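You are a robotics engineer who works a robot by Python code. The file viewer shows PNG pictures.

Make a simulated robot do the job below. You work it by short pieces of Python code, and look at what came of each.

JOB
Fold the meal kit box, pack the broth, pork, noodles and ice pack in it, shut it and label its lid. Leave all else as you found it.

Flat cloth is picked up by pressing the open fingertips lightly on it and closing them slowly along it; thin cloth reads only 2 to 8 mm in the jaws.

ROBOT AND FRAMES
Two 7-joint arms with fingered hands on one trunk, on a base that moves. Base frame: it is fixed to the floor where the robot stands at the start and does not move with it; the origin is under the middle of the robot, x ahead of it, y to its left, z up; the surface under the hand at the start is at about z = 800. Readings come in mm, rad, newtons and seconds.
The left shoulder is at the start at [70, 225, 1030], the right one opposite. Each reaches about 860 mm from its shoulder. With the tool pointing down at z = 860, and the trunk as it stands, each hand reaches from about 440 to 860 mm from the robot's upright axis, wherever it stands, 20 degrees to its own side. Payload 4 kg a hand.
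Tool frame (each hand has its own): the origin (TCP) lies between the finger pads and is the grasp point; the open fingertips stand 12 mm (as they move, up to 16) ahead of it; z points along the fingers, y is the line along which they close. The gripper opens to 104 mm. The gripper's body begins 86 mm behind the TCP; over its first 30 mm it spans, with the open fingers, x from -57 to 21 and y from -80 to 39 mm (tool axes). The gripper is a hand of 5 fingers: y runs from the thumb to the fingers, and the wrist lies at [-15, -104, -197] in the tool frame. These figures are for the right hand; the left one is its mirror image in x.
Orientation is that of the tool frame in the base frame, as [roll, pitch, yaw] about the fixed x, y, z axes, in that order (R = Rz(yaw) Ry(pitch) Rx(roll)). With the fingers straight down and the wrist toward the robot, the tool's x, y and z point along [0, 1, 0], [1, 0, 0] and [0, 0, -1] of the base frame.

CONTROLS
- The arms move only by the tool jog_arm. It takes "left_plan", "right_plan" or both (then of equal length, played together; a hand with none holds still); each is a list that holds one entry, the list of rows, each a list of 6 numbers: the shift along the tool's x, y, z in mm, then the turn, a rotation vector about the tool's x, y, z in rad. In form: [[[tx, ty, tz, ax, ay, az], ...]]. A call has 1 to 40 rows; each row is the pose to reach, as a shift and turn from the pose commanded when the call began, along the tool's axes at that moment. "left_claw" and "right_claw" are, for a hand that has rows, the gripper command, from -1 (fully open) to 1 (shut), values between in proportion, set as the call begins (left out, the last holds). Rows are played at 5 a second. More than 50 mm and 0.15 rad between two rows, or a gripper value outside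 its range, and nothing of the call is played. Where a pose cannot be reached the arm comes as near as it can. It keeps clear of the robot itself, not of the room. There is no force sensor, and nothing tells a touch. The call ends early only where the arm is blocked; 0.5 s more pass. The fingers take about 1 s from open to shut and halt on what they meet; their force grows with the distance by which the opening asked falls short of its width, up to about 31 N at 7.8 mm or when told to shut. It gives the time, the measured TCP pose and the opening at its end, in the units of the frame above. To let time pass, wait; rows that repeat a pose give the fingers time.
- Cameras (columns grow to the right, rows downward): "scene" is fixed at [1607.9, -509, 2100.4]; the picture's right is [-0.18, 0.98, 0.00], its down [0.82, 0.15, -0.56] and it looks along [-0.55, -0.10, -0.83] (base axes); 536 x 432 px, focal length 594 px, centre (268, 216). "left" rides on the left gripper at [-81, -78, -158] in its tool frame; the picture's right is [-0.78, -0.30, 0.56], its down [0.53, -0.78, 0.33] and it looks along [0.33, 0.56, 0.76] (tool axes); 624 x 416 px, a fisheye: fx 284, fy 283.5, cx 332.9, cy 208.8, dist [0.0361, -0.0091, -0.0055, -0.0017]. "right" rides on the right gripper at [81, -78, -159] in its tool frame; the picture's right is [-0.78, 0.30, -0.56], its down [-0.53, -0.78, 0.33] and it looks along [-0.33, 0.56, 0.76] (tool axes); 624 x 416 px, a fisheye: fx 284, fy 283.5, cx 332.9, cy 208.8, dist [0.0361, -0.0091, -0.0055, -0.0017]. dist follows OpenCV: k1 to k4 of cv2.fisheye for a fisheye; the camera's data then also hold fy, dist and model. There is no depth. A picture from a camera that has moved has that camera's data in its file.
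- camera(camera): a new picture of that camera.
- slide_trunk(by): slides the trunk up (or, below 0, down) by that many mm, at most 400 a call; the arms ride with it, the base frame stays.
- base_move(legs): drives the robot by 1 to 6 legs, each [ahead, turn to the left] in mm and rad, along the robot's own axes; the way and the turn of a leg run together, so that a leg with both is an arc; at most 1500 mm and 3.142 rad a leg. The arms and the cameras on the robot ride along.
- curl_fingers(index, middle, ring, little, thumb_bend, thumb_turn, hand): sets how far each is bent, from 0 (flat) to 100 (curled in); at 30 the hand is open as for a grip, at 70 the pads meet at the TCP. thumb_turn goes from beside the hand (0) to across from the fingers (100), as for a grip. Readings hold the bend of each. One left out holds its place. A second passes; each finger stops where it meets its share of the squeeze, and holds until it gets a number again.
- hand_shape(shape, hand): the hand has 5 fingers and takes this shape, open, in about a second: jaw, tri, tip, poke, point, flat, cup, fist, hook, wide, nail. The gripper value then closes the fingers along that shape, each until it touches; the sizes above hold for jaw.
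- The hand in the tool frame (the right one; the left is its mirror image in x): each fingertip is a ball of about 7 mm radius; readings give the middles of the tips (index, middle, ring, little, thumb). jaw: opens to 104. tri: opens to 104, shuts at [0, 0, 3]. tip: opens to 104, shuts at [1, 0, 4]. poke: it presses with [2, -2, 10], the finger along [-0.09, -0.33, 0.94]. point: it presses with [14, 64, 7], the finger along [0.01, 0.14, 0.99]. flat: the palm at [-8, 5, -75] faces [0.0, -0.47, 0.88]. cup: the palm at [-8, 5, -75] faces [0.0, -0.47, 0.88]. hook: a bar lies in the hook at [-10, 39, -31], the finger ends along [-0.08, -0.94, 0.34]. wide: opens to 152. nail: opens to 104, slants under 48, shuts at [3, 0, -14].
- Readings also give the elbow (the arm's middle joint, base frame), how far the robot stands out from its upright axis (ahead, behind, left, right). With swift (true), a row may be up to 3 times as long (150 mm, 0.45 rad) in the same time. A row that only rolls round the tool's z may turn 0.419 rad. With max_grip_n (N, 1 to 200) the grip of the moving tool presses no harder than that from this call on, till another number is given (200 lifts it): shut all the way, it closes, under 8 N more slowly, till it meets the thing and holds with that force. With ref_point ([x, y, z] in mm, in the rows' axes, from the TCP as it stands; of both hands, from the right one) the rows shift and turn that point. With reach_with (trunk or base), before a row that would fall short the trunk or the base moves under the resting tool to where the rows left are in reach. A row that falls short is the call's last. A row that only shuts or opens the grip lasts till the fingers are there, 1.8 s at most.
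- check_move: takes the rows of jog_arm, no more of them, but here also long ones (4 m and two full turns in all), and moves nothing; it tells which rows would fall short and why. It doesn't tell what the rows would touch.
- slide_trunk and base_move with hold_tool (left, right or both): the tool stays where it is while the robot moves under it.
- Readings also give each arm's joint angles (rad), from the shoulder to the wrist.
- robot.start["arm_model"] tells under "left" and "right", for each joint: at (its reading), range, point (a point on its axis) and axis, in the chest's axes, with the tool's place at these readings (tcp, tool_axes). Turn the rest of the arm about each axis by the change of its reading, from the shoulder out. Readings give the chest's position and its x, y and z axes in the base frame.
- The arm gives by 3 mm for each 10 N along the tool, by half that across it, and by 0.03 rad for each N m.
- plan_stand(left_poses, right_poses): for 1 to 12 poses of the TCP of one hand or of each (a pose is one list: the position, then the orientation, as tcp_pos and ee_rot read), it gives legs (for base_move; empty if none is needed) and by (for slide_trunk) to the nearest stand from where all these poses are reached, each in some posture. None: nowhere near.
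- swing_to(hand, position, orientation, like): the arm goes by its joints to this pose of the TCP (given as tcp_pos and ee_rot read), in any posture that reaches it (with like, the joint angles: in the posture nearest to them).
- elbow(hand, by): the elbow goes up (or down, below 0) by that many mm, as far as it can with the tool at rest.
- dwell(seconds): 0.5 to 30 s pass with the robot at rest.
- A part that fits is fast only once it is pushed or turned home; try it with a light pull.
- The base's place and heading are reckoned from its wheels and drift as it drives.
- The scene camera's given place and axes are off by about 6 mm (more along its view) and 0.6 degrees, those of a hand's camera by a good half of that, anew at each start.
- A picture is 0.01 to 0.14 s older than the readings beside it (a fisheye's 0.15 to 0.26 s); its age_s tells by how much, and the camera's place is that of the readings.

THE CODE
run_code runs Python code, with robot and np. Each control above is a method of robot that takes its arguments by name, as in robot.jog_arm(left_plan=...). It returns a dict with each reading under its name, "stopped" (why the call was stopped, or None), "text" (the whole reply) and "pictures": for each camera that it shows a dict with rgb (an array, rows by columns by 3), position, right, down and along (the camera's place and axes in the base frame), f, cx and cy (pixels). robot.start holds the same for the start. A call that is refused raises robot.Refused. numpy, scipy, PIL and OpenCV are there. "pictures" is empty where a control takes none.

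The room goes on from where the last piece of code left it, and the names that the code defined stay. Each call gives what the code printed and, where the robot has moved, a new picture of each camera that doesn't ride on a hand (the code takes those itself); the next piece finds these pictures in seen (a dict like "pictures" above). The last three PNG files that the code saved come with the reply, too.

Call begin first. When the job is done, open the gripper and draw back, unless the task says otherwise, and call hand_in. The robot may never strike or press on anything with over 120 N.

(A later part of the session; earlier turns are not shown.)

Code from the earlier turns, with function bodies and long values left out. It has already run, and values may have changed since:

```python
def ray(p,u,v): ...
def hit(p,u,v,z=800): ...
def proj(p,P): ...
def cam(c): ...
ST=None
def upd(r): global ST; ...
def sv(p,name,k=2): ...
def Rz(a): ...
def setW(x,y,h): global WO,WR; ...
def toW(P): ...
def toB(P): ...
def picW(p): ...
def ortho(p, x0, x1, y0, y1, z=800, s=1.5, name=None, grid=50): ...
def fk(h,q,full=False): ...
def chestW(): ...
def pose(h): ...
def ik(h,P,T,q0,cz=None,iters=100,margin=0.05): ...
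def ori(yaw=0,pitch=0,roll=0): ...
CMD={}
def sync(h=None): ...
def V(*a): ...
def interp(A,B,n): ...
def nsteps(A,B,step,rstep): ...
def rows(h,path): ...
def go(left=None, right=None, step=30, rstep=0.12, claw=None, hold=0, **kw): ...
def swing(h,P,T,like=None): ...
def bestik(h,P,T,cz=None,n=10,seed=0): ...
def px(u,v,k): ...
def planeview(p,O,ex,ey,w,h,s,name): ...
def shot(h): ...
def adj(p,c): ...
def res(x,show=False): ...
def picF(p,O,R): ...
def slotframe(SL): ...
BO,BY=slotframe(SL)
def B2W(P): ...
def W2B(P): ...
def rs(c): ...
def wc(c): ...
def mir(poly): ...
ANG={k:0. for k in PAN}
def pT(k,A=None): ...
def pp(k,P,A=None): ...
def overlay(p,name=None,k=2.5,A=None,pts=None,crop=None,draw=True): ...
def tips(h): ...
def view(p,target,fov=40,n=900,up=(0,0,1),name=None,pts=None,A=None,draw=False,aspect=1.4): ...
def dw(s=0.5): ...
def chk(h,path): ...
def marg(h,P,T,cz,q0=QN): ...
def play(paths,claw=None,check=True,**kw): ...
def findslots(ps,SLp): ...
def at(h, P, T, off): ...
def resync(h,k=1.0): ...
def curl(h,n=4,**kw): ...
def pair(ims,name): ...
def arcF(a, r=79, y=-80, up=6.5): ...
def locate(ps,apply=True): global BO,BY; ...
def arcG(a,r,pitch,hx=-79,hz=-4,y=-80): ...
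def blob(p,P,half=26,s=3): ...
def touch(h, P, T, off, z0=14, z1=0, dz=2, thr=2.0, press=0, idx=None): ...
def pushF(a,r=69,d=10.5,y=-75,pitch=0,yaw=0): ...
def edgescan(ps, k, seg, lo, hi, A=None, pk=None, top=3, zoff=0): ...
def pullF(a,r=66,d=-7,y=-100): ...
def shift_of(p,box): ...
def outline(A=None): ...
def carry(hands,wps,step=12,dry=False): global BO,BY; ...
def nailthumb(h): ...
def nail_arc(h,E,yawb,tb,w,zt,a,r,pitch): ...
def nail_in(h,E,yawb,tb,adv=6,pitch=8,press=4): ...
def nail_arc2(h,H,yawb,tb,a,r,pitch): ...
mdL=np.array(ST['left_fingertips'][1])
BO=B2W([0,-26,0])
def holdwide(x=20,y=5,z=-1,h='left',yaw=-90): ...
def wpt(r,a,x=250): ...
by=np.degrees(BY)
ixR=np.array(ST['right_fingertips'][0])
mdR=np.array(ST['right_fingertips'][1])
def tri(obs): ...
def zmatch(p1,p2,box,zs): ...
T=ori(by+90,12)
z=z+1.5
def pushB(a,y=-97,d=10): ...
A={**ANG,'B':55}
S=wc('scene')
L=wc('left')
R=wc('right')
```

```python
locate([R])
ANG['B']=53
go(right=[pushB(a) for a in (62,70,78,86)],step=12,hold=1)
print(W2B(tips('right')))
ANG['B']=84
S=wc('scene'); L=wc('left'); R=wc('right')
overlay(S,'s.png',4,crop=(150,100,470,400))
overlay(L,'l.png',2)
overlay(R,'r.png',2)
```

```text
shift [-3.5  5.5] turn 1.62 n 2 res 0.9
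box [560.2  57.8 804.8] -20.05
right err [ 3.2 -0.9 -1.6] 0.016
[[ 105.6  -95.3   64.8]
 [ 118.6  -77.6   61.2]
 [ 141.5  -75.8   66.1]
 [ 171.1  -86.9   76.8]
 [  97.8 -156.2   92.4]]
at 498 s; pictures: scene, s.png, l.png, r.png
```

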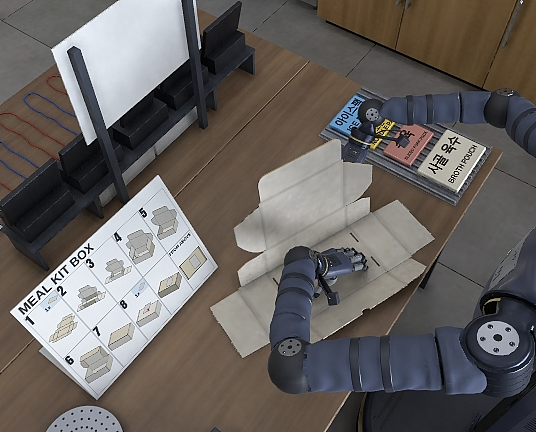

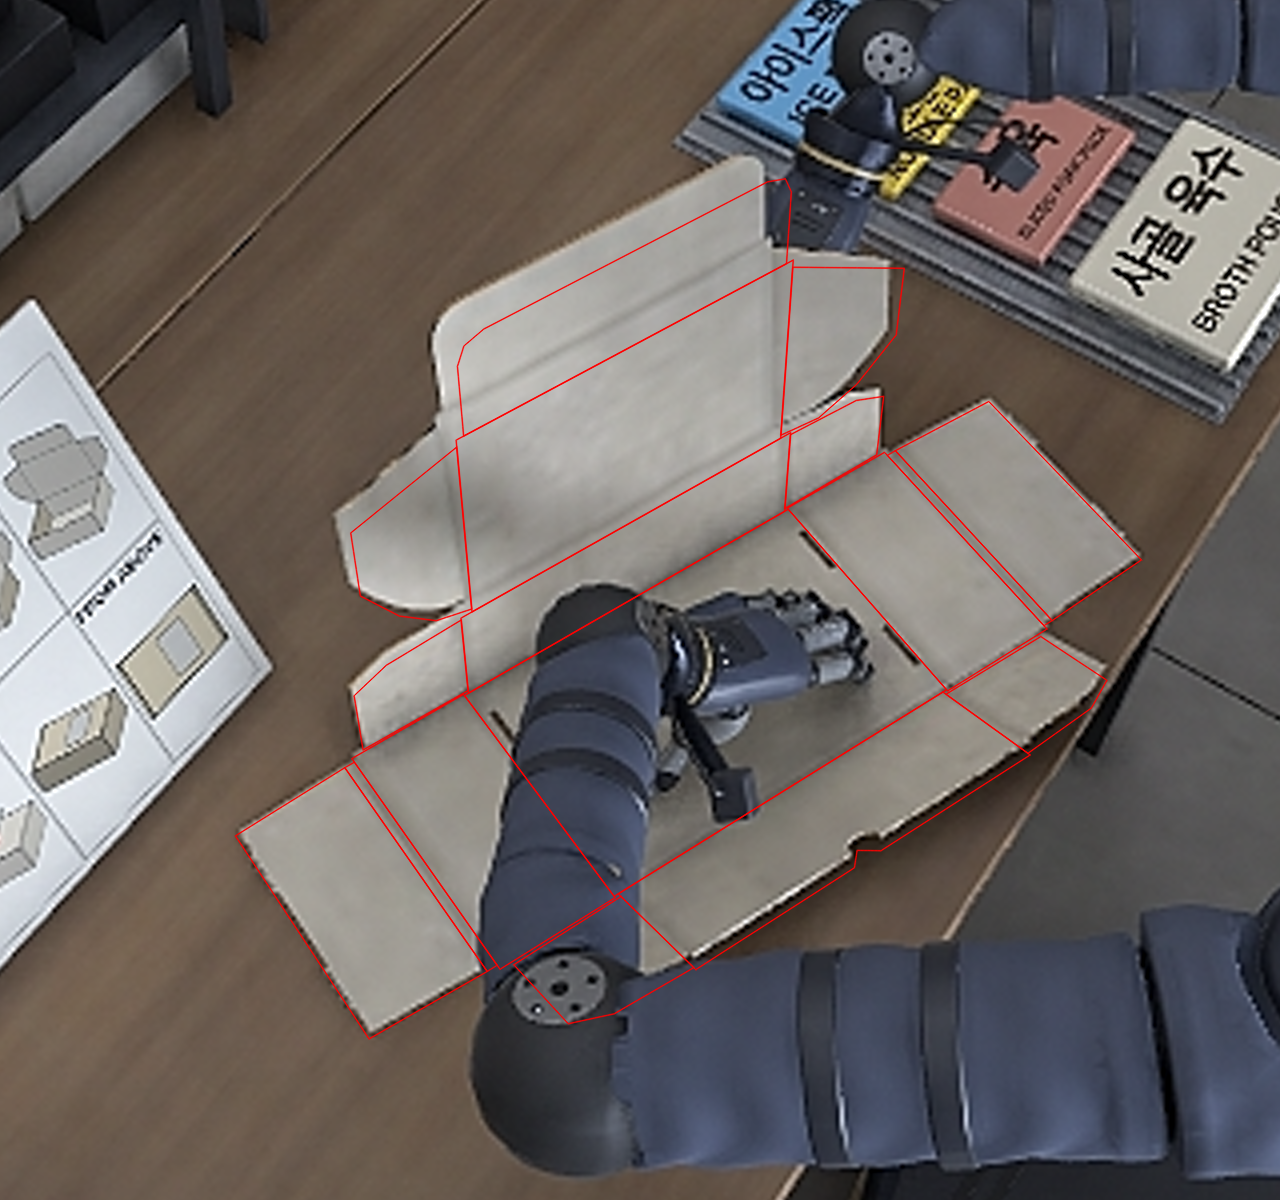

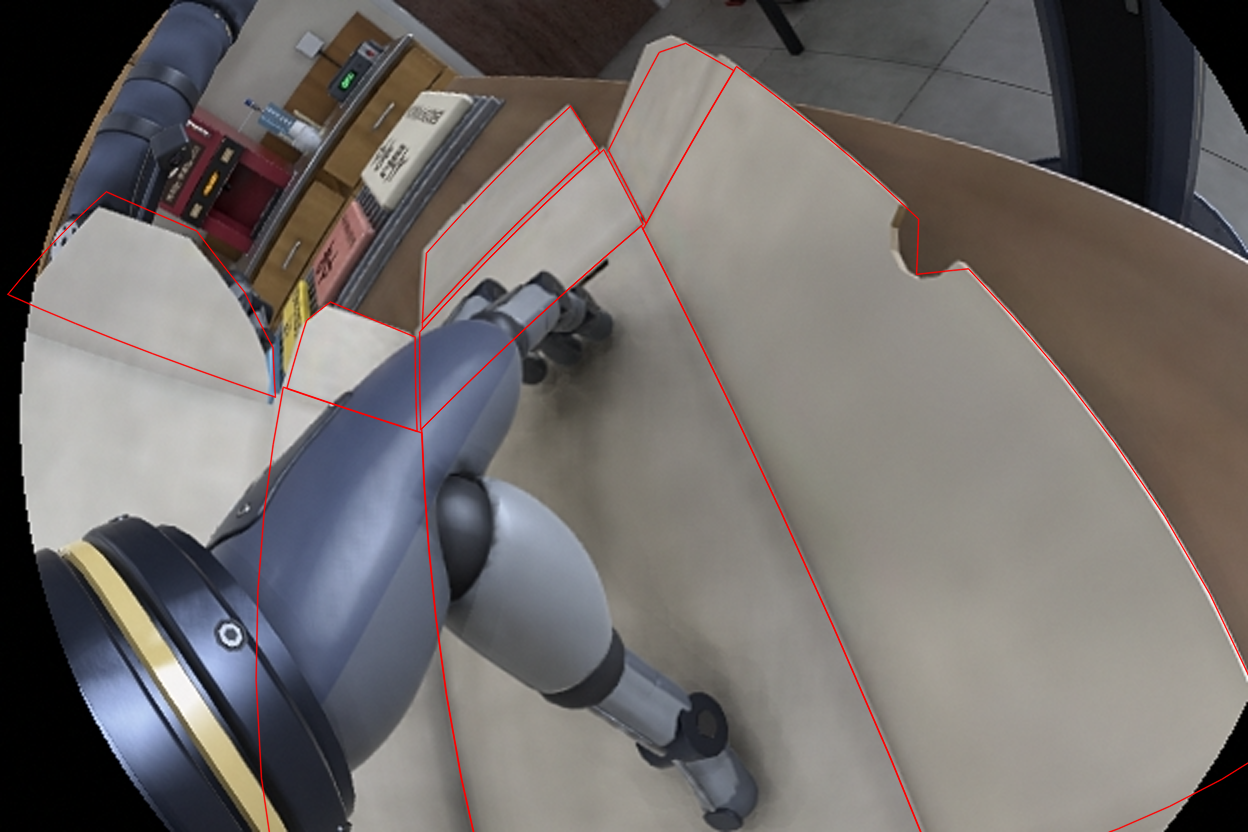

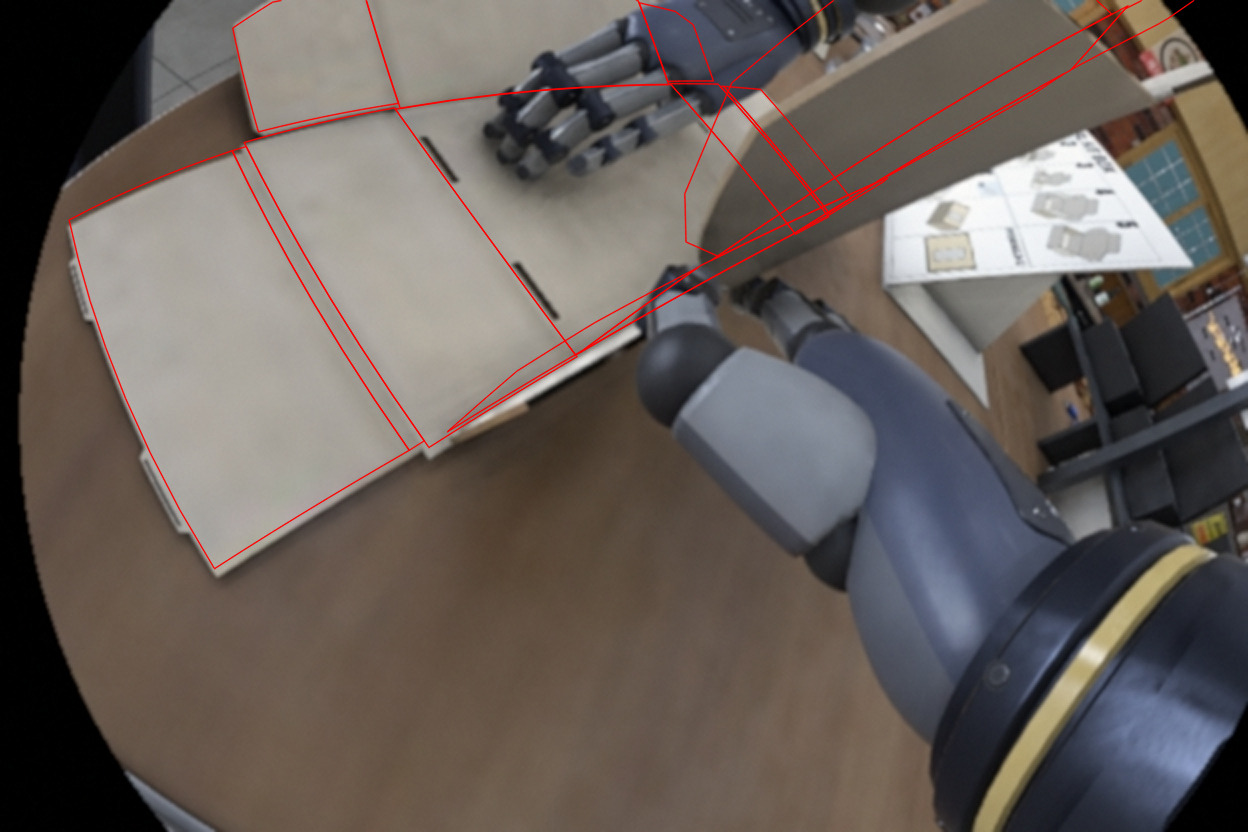

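```python
go(right=[pushB(a) for a in (94,101,107)],step=12,hold=1)
print(W2B(tips('right')))
ANG['B']=100
S=wc('scene'); L=wc('left'); R=wc('right')
overlay(S,'s.png',4,crop=(150,100,470,400))
overlay(L,'l.png',2)
overlay(R,'r.png',2)
```

```text
[[  79.8  -95.3   66.5]
 [  92.4  -78.5   62.4]
 [ 115.2  -76.4   67.8]
 [ 144.5  -86.6   80. ]
 [  71.3 -155.9   97. ]]
at 499 s; pictures: scene, s.png, l.png, r.png
```

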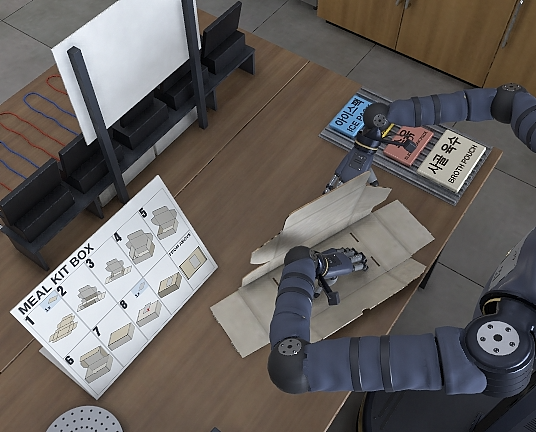

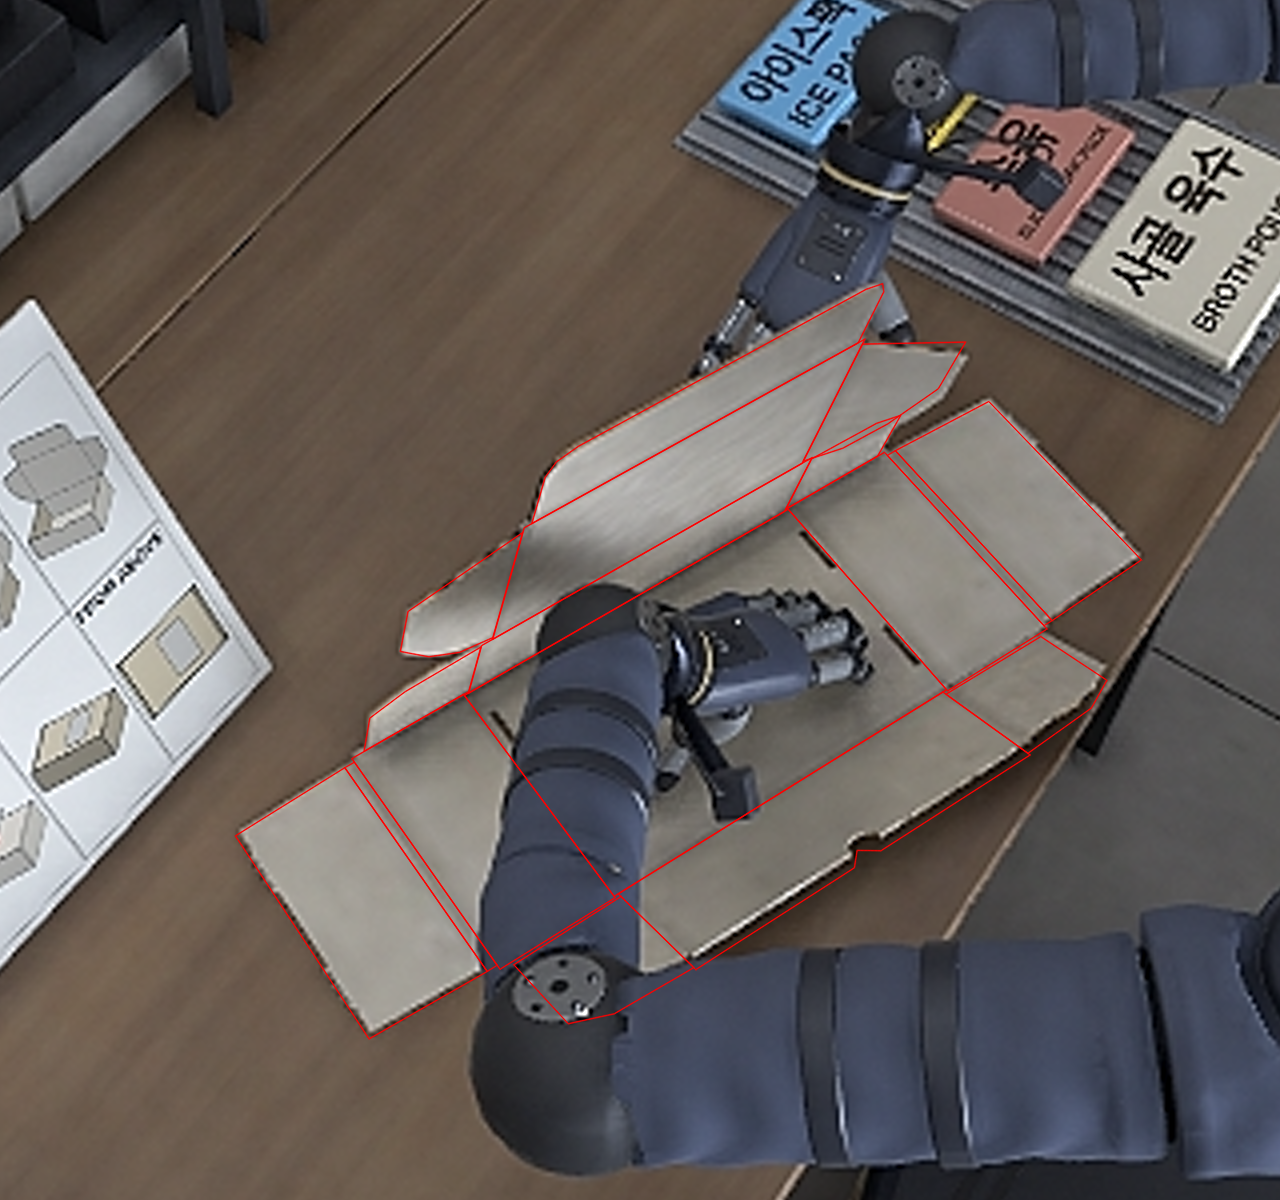

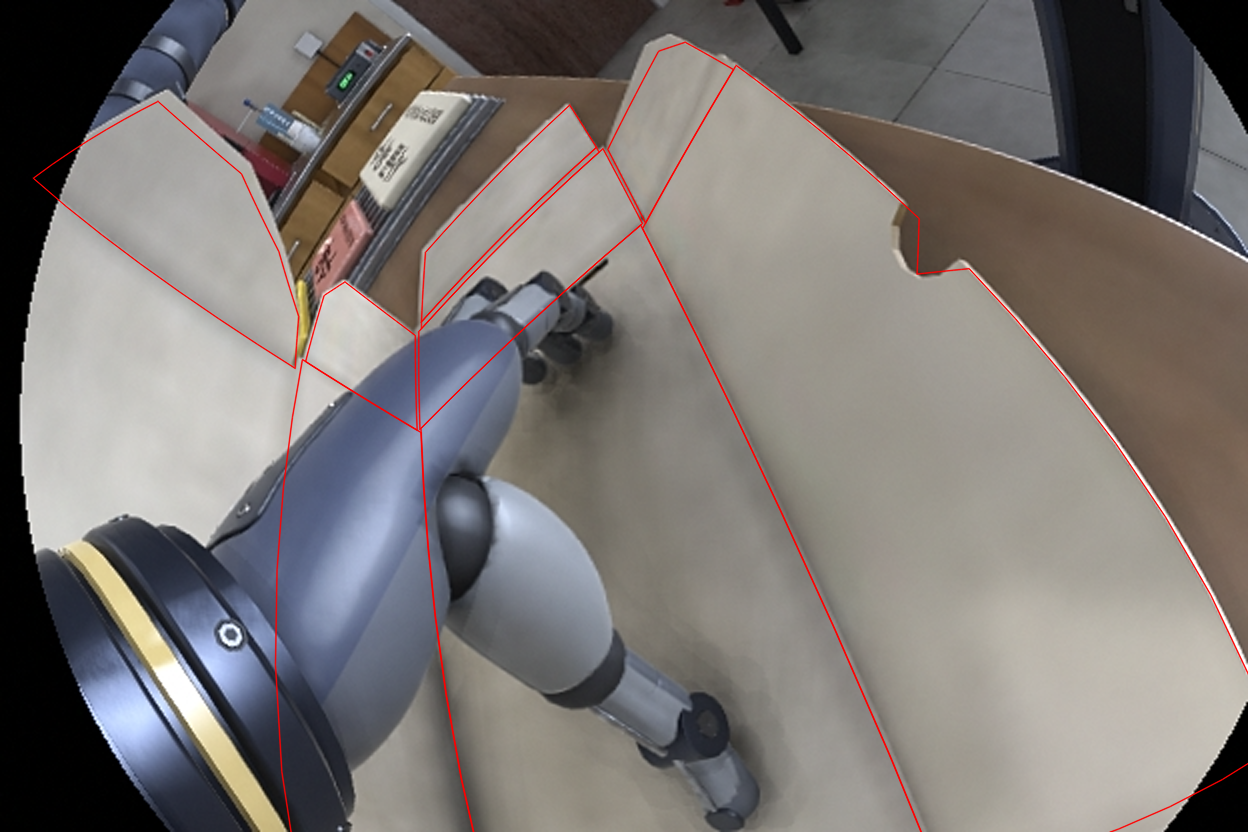

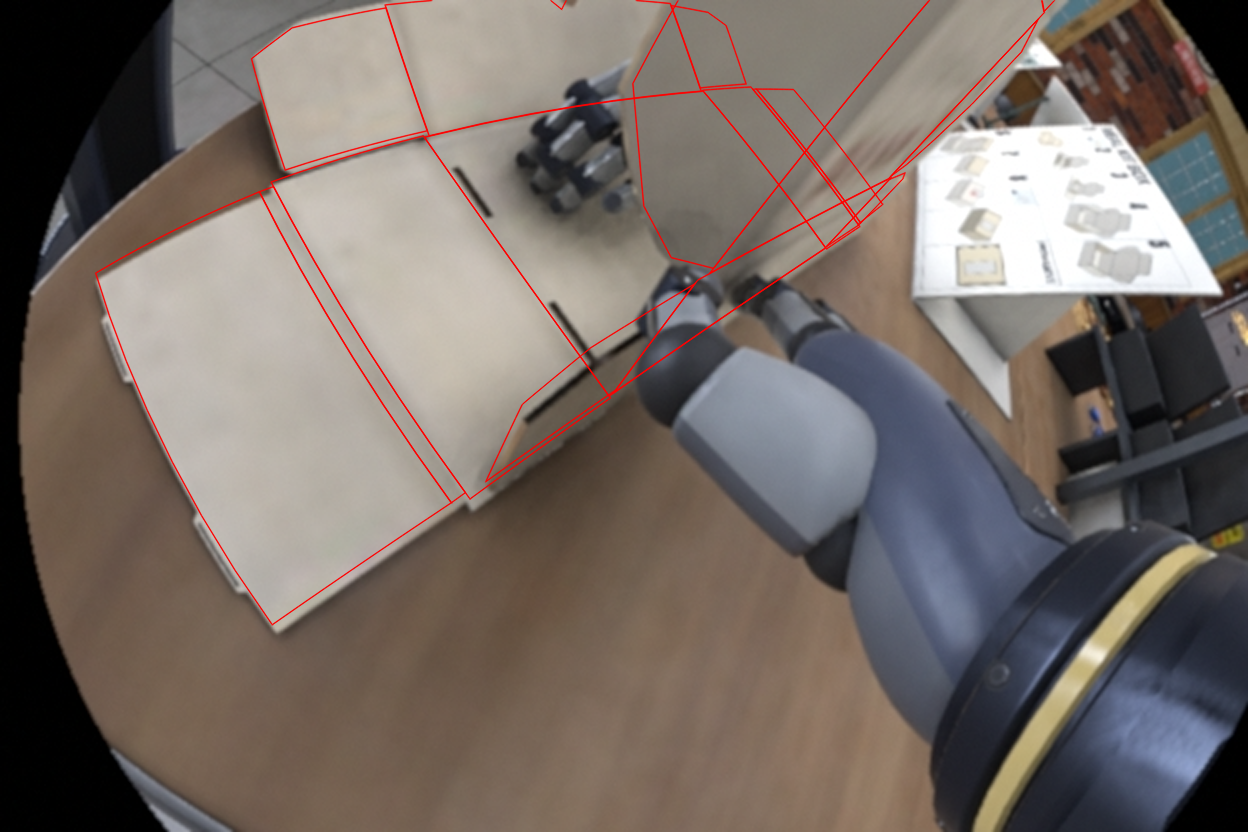

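```python
go(right=[pushB(a) for a in (95,85,75,68,63)],step=12,hold=1)
print(W2B(tips('right')))
ANG['B']=57
S=wc('scene'); L=wc('left'); R=wc('right')
overlay(S,'s.png',4,crop=(150,100,470,400))
overlay(R,'r.png',2)
print(mdL, by)
```

```text
[[ 124.8  -96.5   60.1]
 [ 140.3  -77.9   56.8]
 [ 163.5  -76.4   60.7]
 [ 193.7  -88.1   68.5]
 [ 122.2 -160.8   78. ]]
[ 10.7 105.7 -19.6] -21.662787346911205
at 501 s; pictures: scene, s.png, r.png
```

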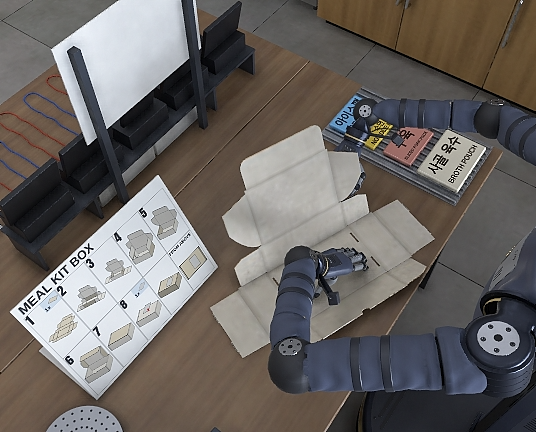

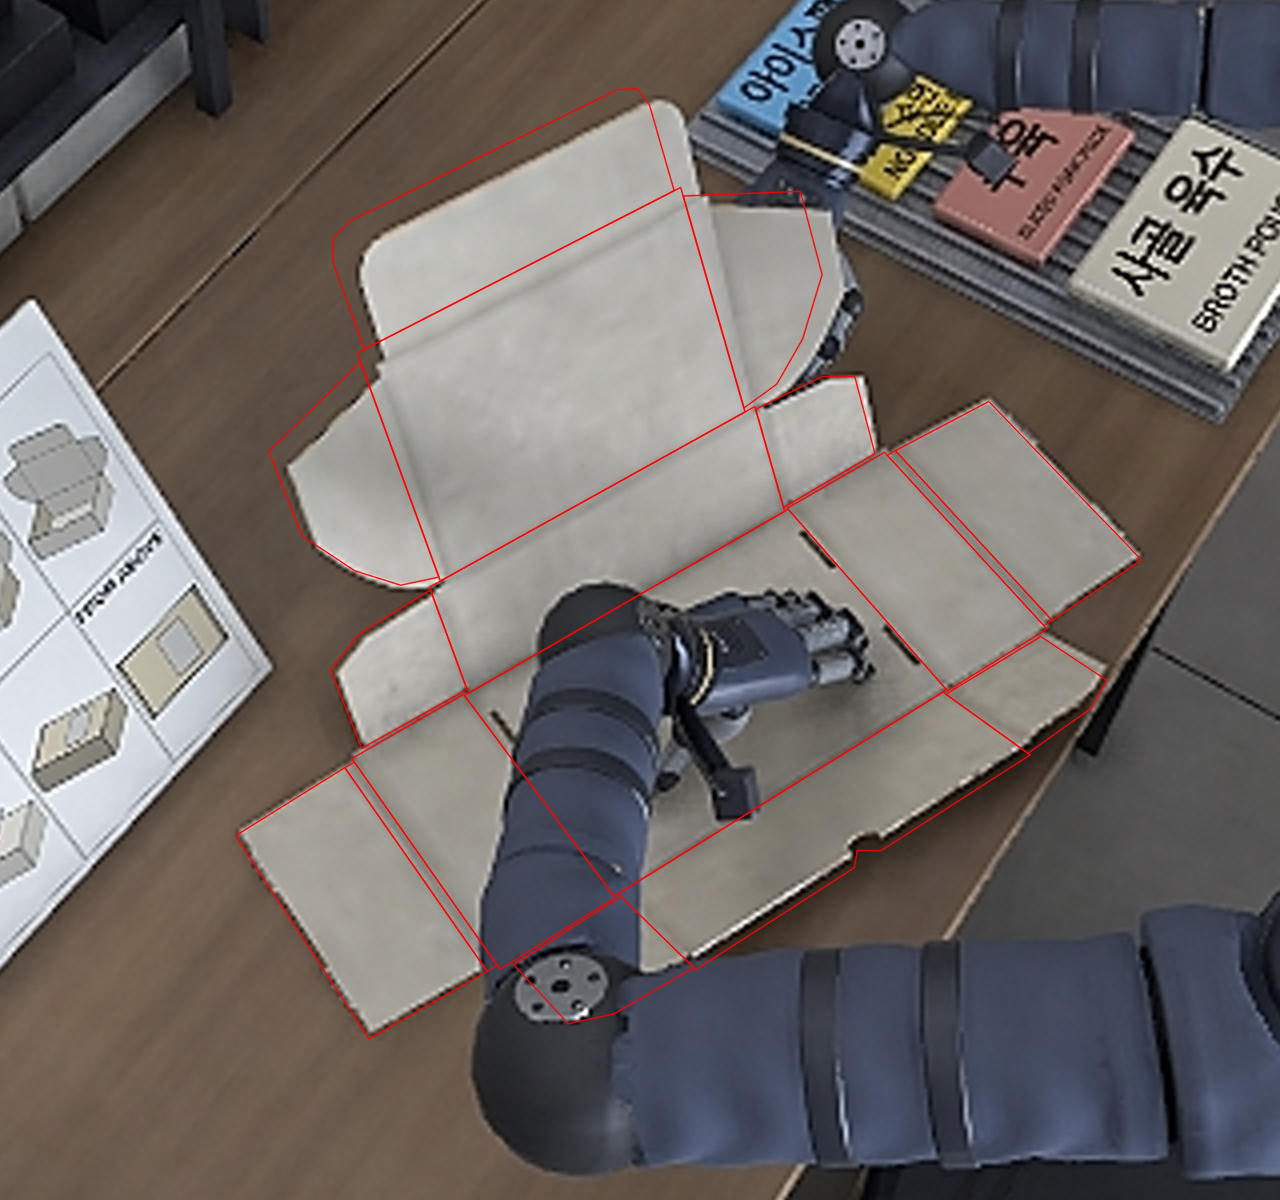

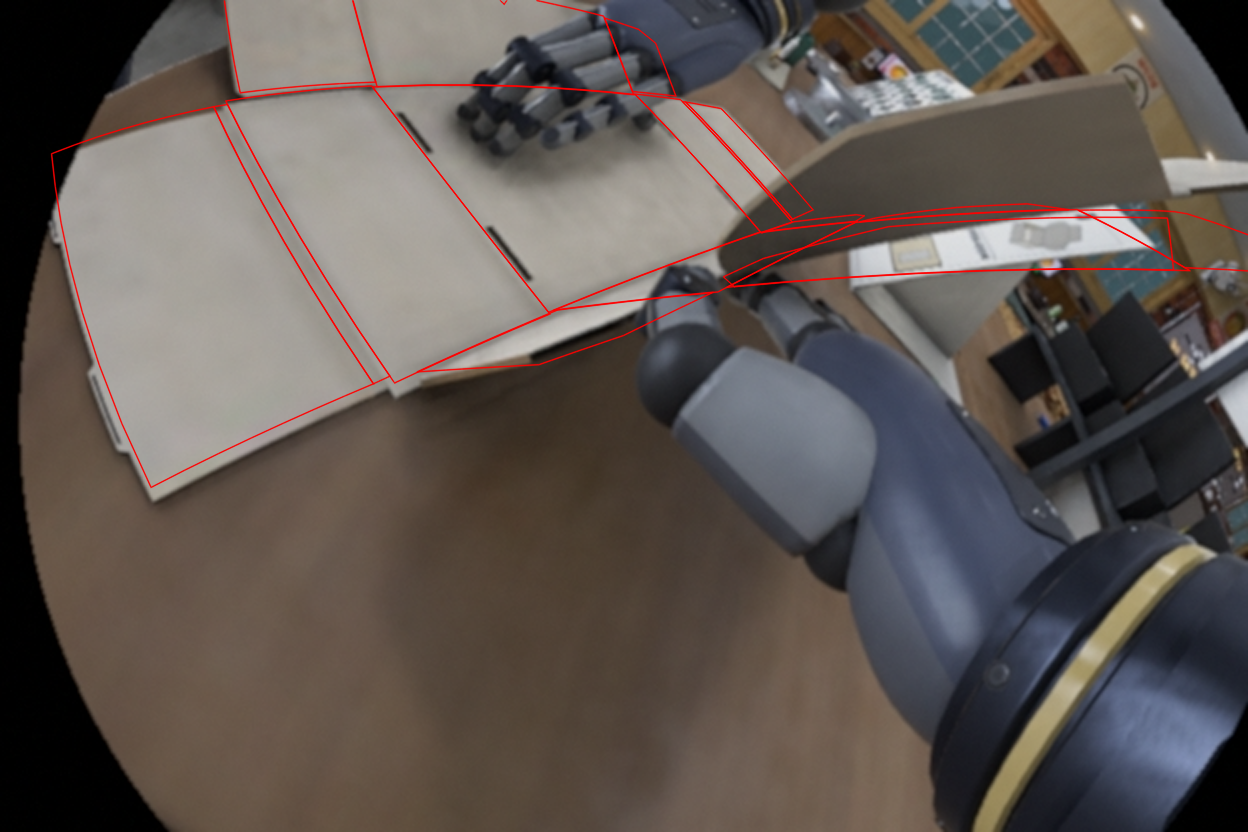

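```python
by=np.degrees(BY)
P,T=CMD['left']
go(left=[(P+V(0,0,30),None),(P+Rz(BY)@V(-40,0,110),None)],step=20)
upd(robot.hand_shape(shape='flat',hand='left')); dw(1.5)
print(ST['left_fingertips'], ST['left_bend'])
for yw in (-15,-25,-35):
  for y in (-40,-65,-85):
    P,T=at('left',B2W([-35,y,0]),ori(by+yw,10),mdL); m,q,pts=marg('left',P,T,1200); print(yw,y,round(m,2),np.round(q,2))
```

```text
[[-12.1, 95.4, -24.8], [10.6, 105.9, -20.5], [33.3, 97.8, -23.9], [55.1, 77.0, -37.8], [-40.2, 56.8, -46.4]] [0.0, 0.0, 0.0, 0.0, 70.0, 0.0]
-15 -40 0.24 [ 0.5  0.9 -1.5  2.3 -0.2 -0.9  1.1]
-15 -65 0.24 [ 0.5  0.8 -1.5  2.3 -0.2 -1.   1.1]
-15 -85 0.25 [ 0.5  0.8 -1.5  2.3 -0.2 -1.1  1.1]
-25 -40 0.28 [ 0.6  1.  -1.5  2.2  0.  -0.7  0.9]
-25 -65 0.27 [ 0.5  0.9 -1.5  2.2 -0.  -0.8  0.9]
-25 -85 0.27 [ 0.5  0.9 -1.5  2.2 -0.1 -0.8  0.9]
-35 -40 0.35 [ 0.6  1.  -1.5  2.2  0.3 -0.5  0.6]
-35 -65 0.33 [ 0.6  1.  -1.5  2.2  0.2 -0.6  0.6]
-35 -85 0.33 [ 0.6  0.9 -1.5  2.2  0.2 -0.6  0.7]
at 505 s; pictures: scene
```

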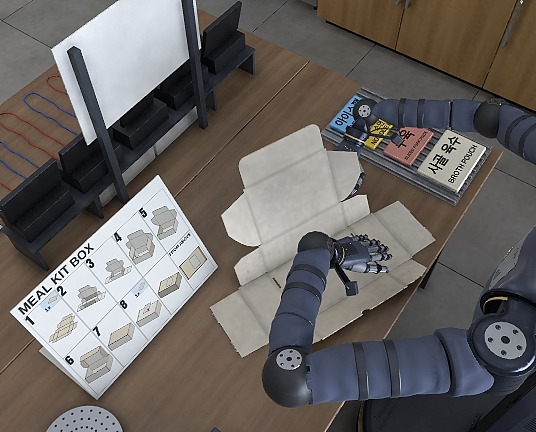

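```python
Th=ori(by-15,10)
go(left=[at('left',B2W([-45,-70,80]),Th,mdL),at('left',B2W([-35,-70,25]),Th,mdL)],step=25); resync('left',0.7)
go(left=at('left',B2W([-35,-70,-10]),Th,mdL),step=8,hold=1)
print(W2B(tips('left')),ST['left_bend'])
S=wc('scene'); L=wc('left'); R=wc('right')
ANG['B']=60
locate([R])
overlay(S,'s.png',4,crop=(150,100,470,400))
overlay(L,'l.png',2)
overlay(R,'r.png',2)
```

```text
left err [ 1.9 -1.   5. ] 0.033
[[ -49.1  -89.     3.1]
 [ -31.2  -70.2    1.9]
 [ -35.1  -46.3    2.6]
 [ -53.2  -18.7    9. ]
 [ -97.1 -104.1   15.3]] [0.0, 0.0, 0.0, 0.0, 32.0, 0.0]
shift [-0.6  2.1] turn -1.3 n 2 res 1.2
box [560.3  60.  804.8] -21.35
at 511 s; pictures: scene, s.png, l.png, r.png
```

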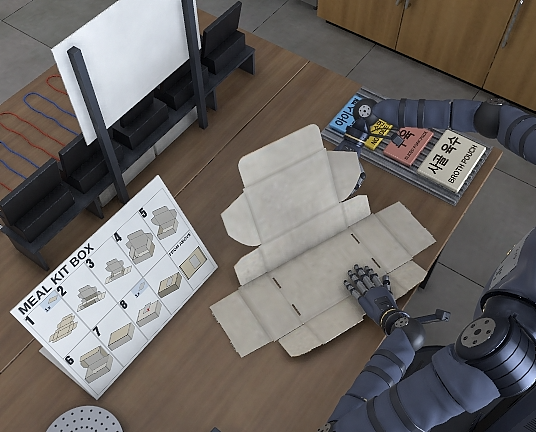

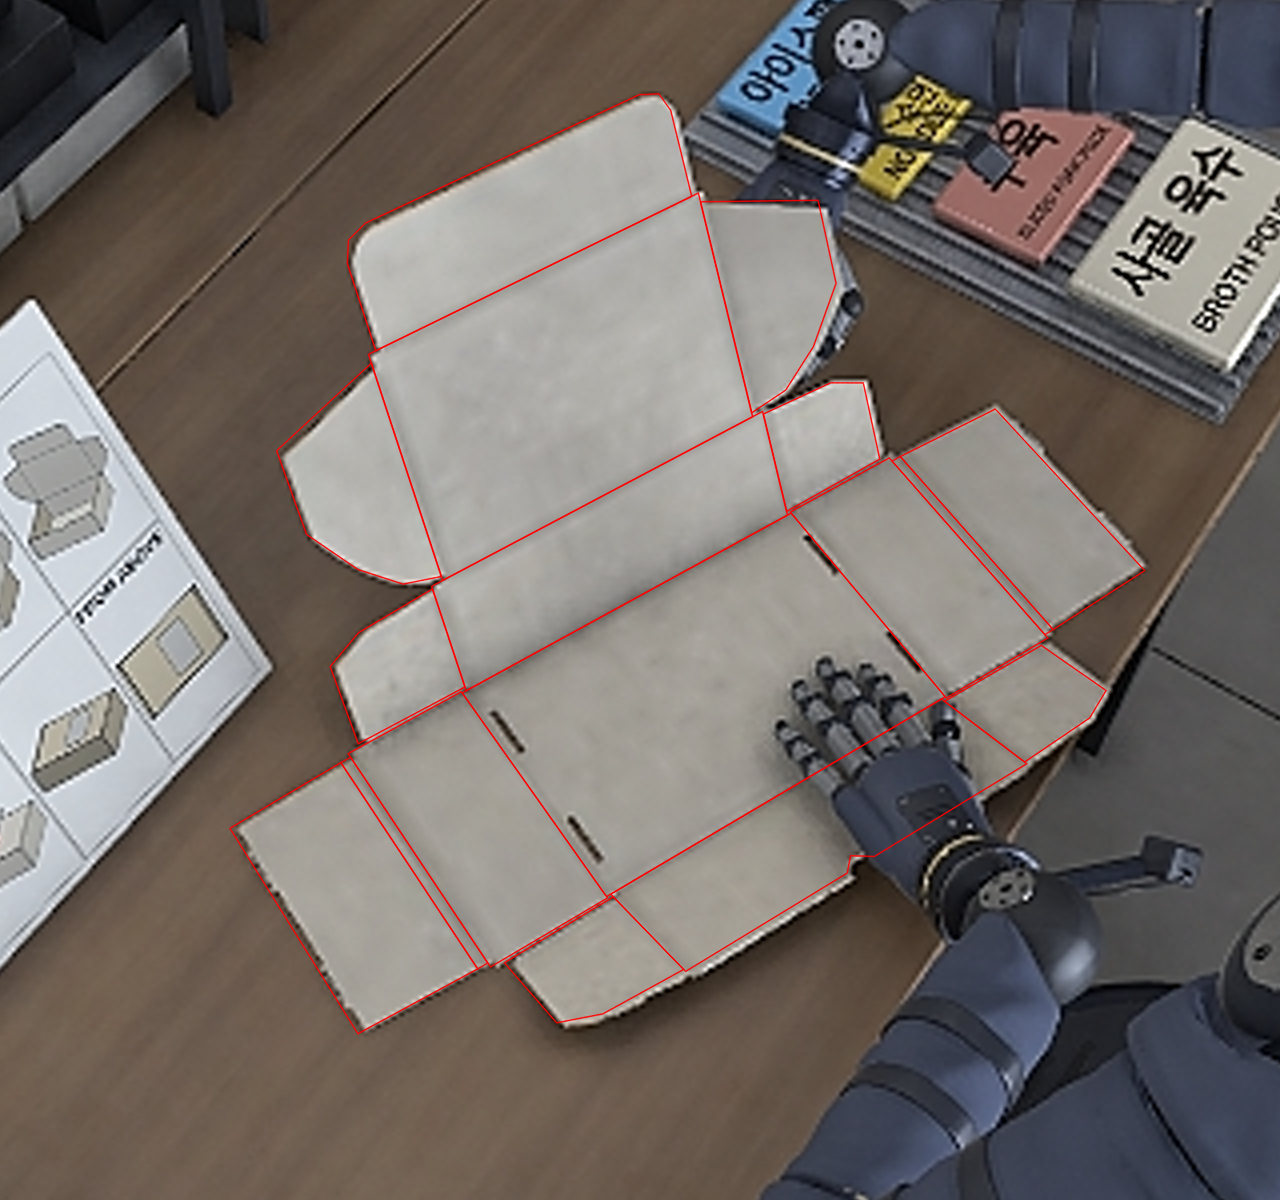

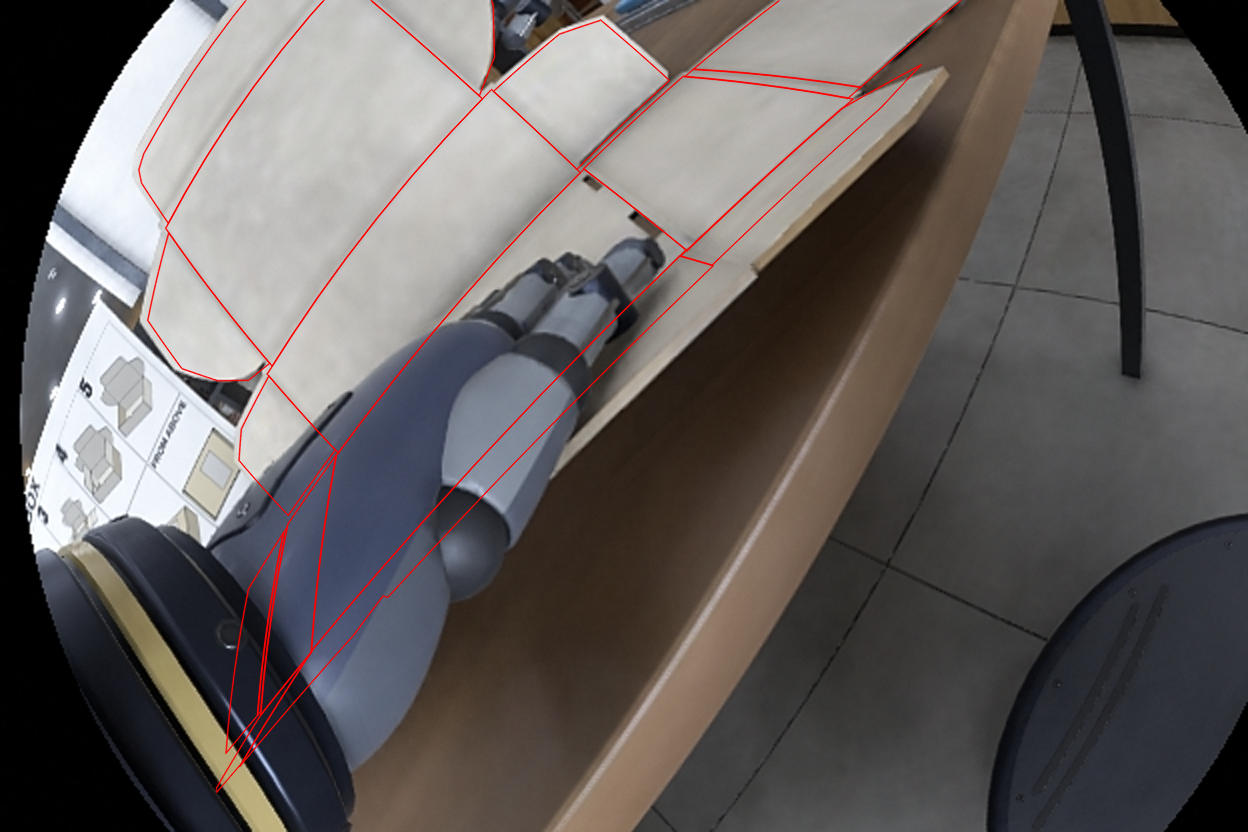

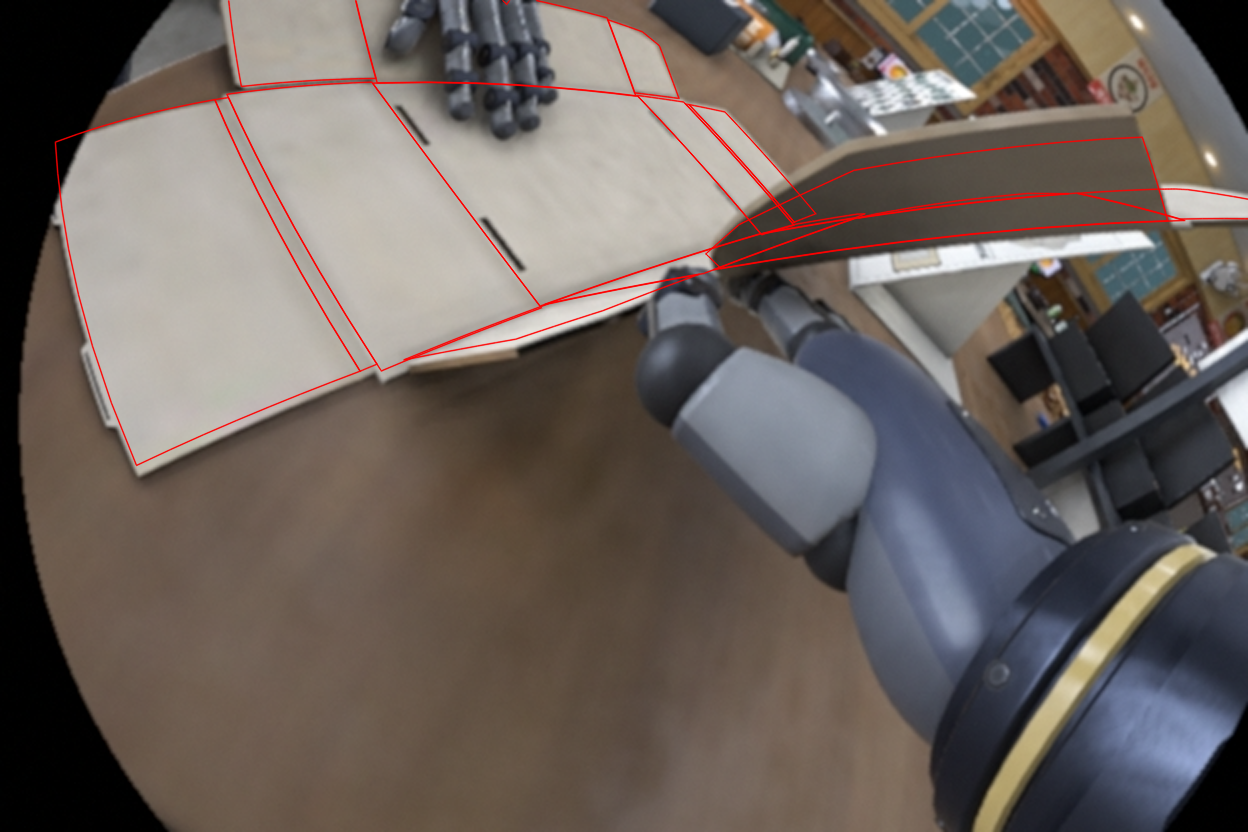

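```python
go(right=[pushB(a) for a in (75,88,100,110,120,130)],step=12,hold=1)
print(W2B(tips('right')))
ANG['B']=125; ANG['F']=19
S=wc('scene'); L=wc('left'); R=wc('right')
overlay(S,'s.png',4,crop=(150,100,470,400))
overlay(L,'l.png',2)
overlay(R,'r.png',2)
```

```text
right err [ 1.8 -2.   1.9] 0.012
[[  52.6  -97.2   61.1]
 [  67.2  -82.2   55.3]
 [  90.2  -82.9   60.6]
 [ 118.   -96.7   72.7]
 [  35.8 -156.6   89.8]]
at 514 s; pictures: scene, s.png, l.png, r.png
```

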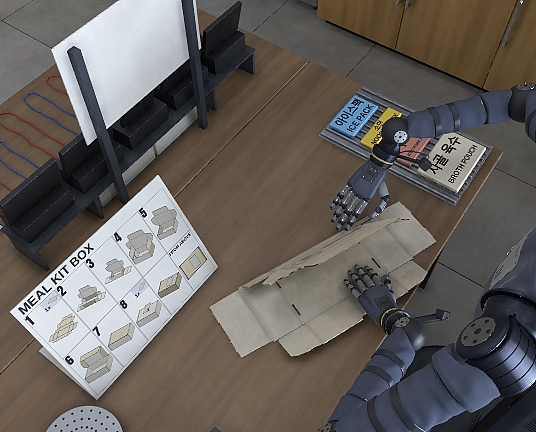

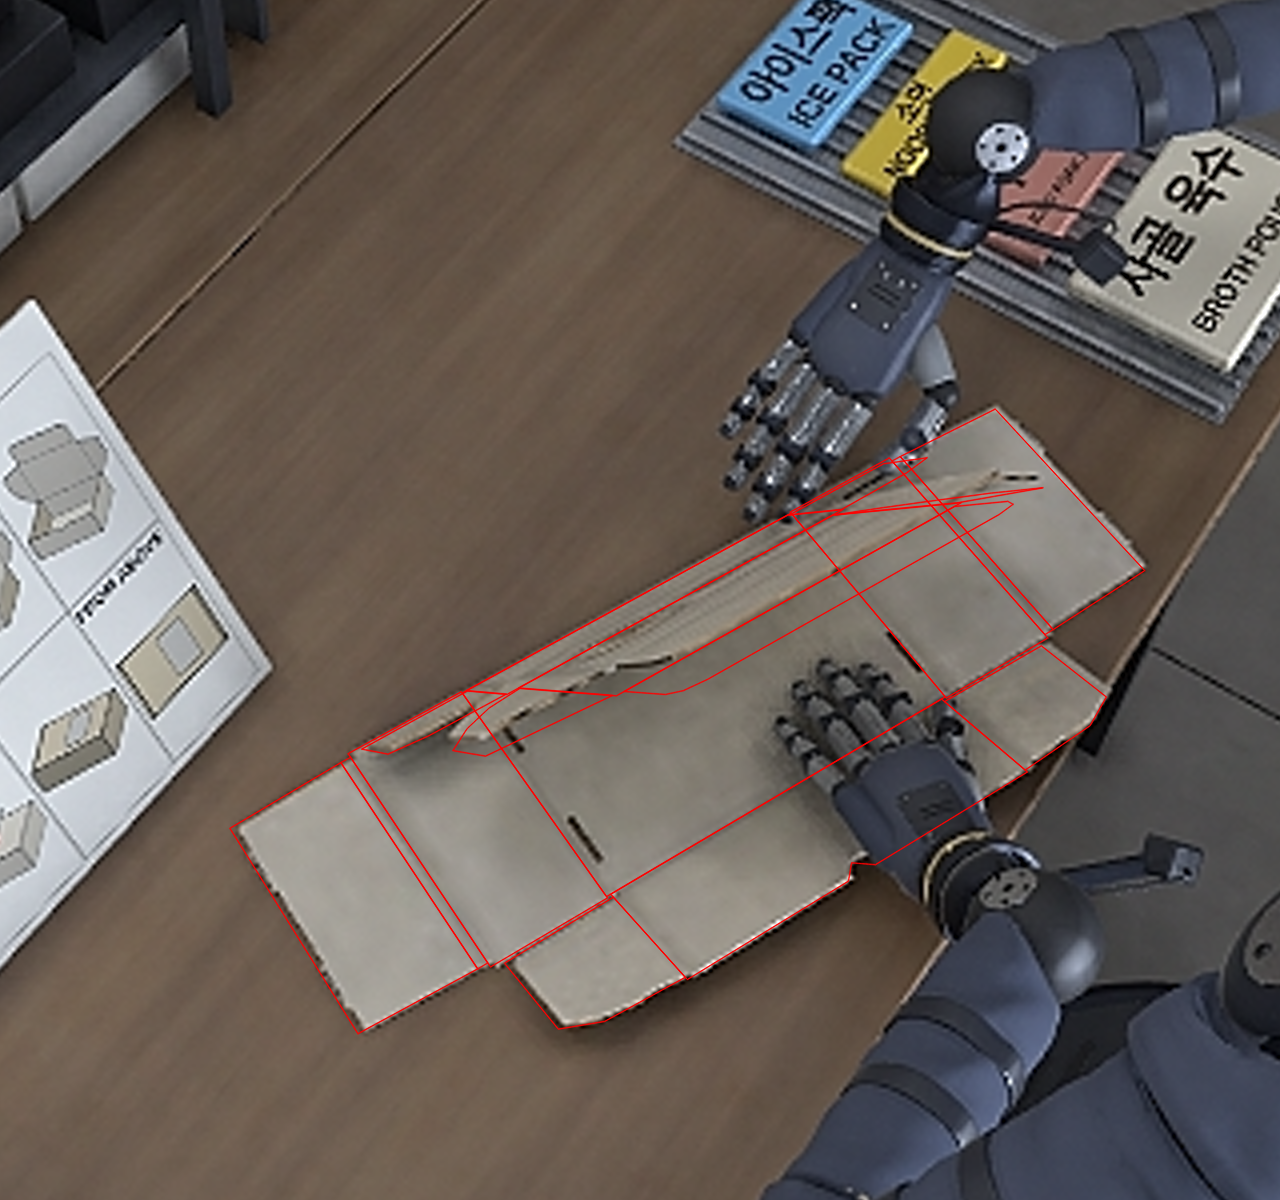

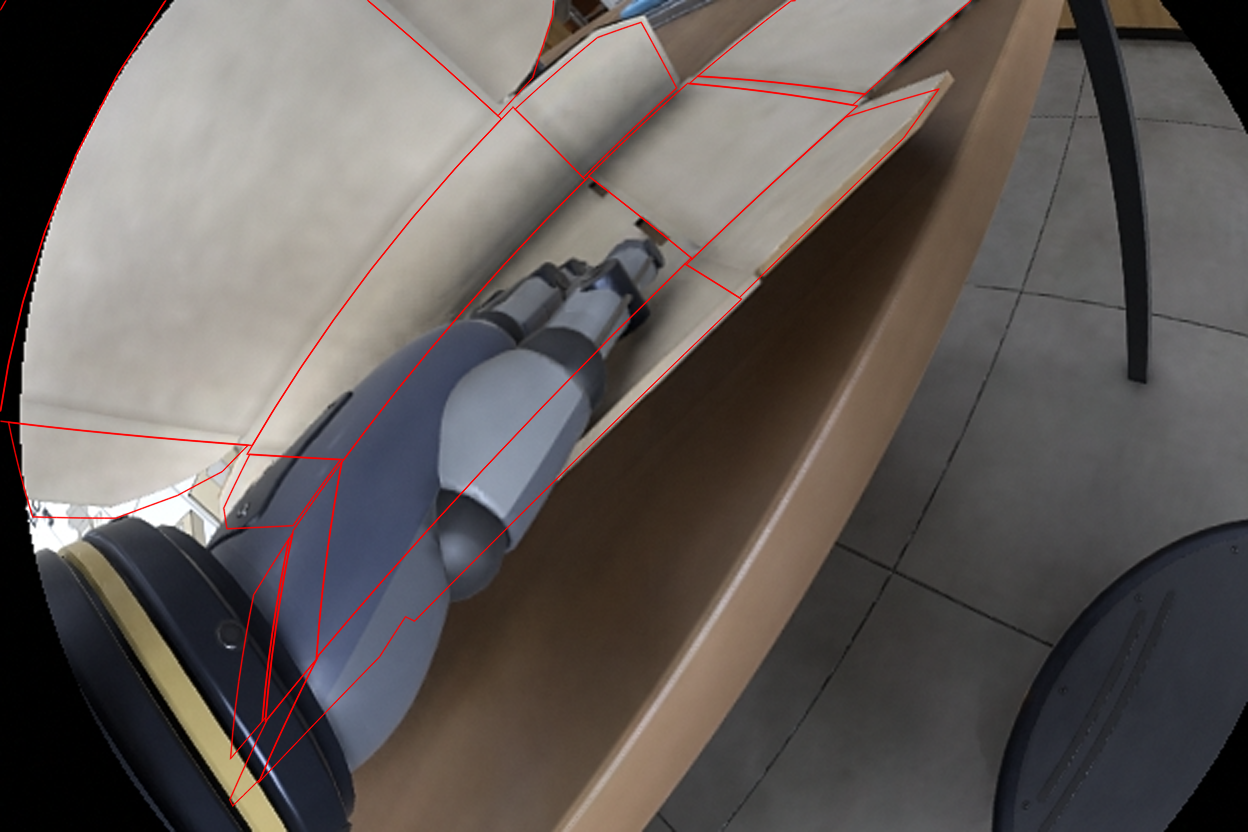

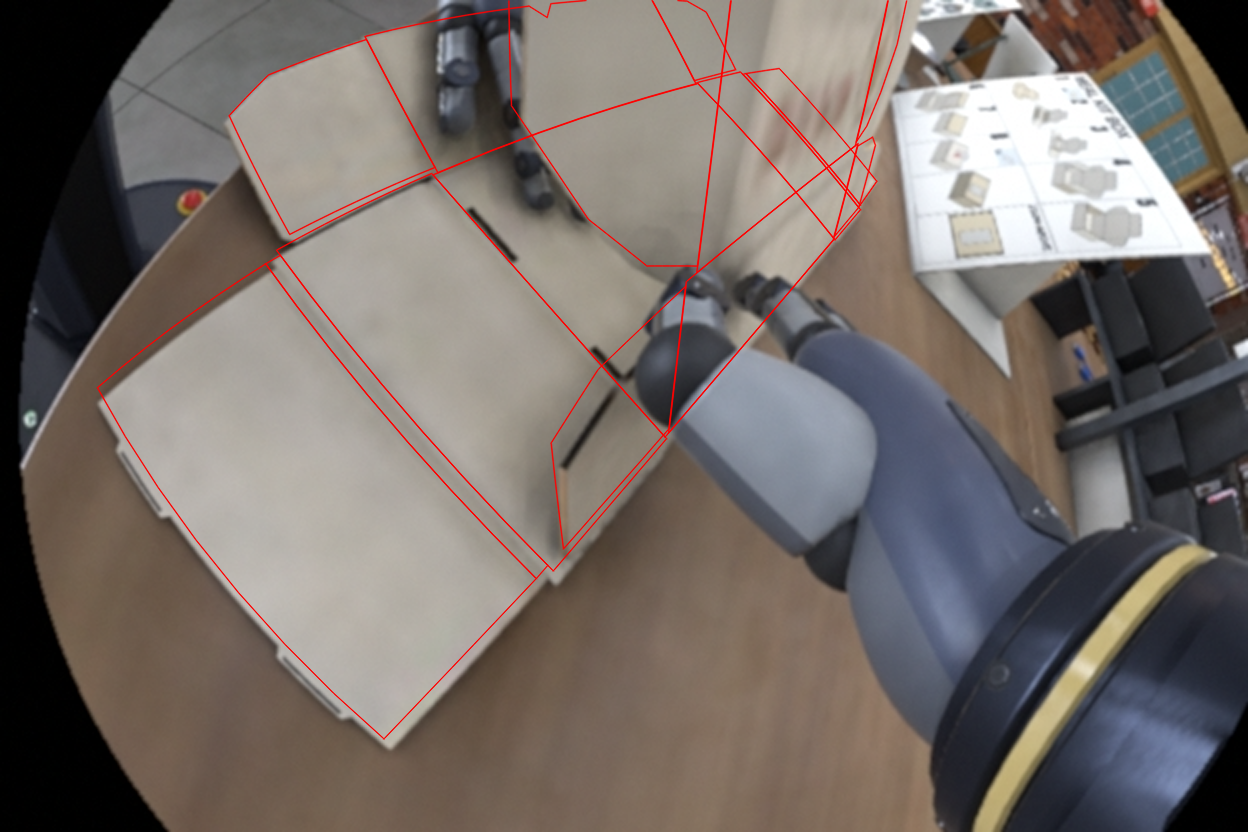

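```python
go(right=[pushB(a) for a in (138,145,152)],step=10,hold=1)
print(W2B(tips('right')))
ANG['B']=144
S=wc('scene'); L=wc('left'); R=wc('right')
overlay(S,'s.png',4,crop=(150,100,470,400))
overlay(L,'l.png',2)
overlay(R,'r.png',2)
```

```text
right err [ 3.4 -1.3  3.4] 0.026
[[  35.7  -94.2   48.6]
 [  51.4  -84.    40. ]
 [  74.   -88.    45.3]
 [  99.6 -105.7   57.2]
 [  12.1 -153.    73.8]]
at 516 s; pictures: scene, s.png, l.png, r.png
```

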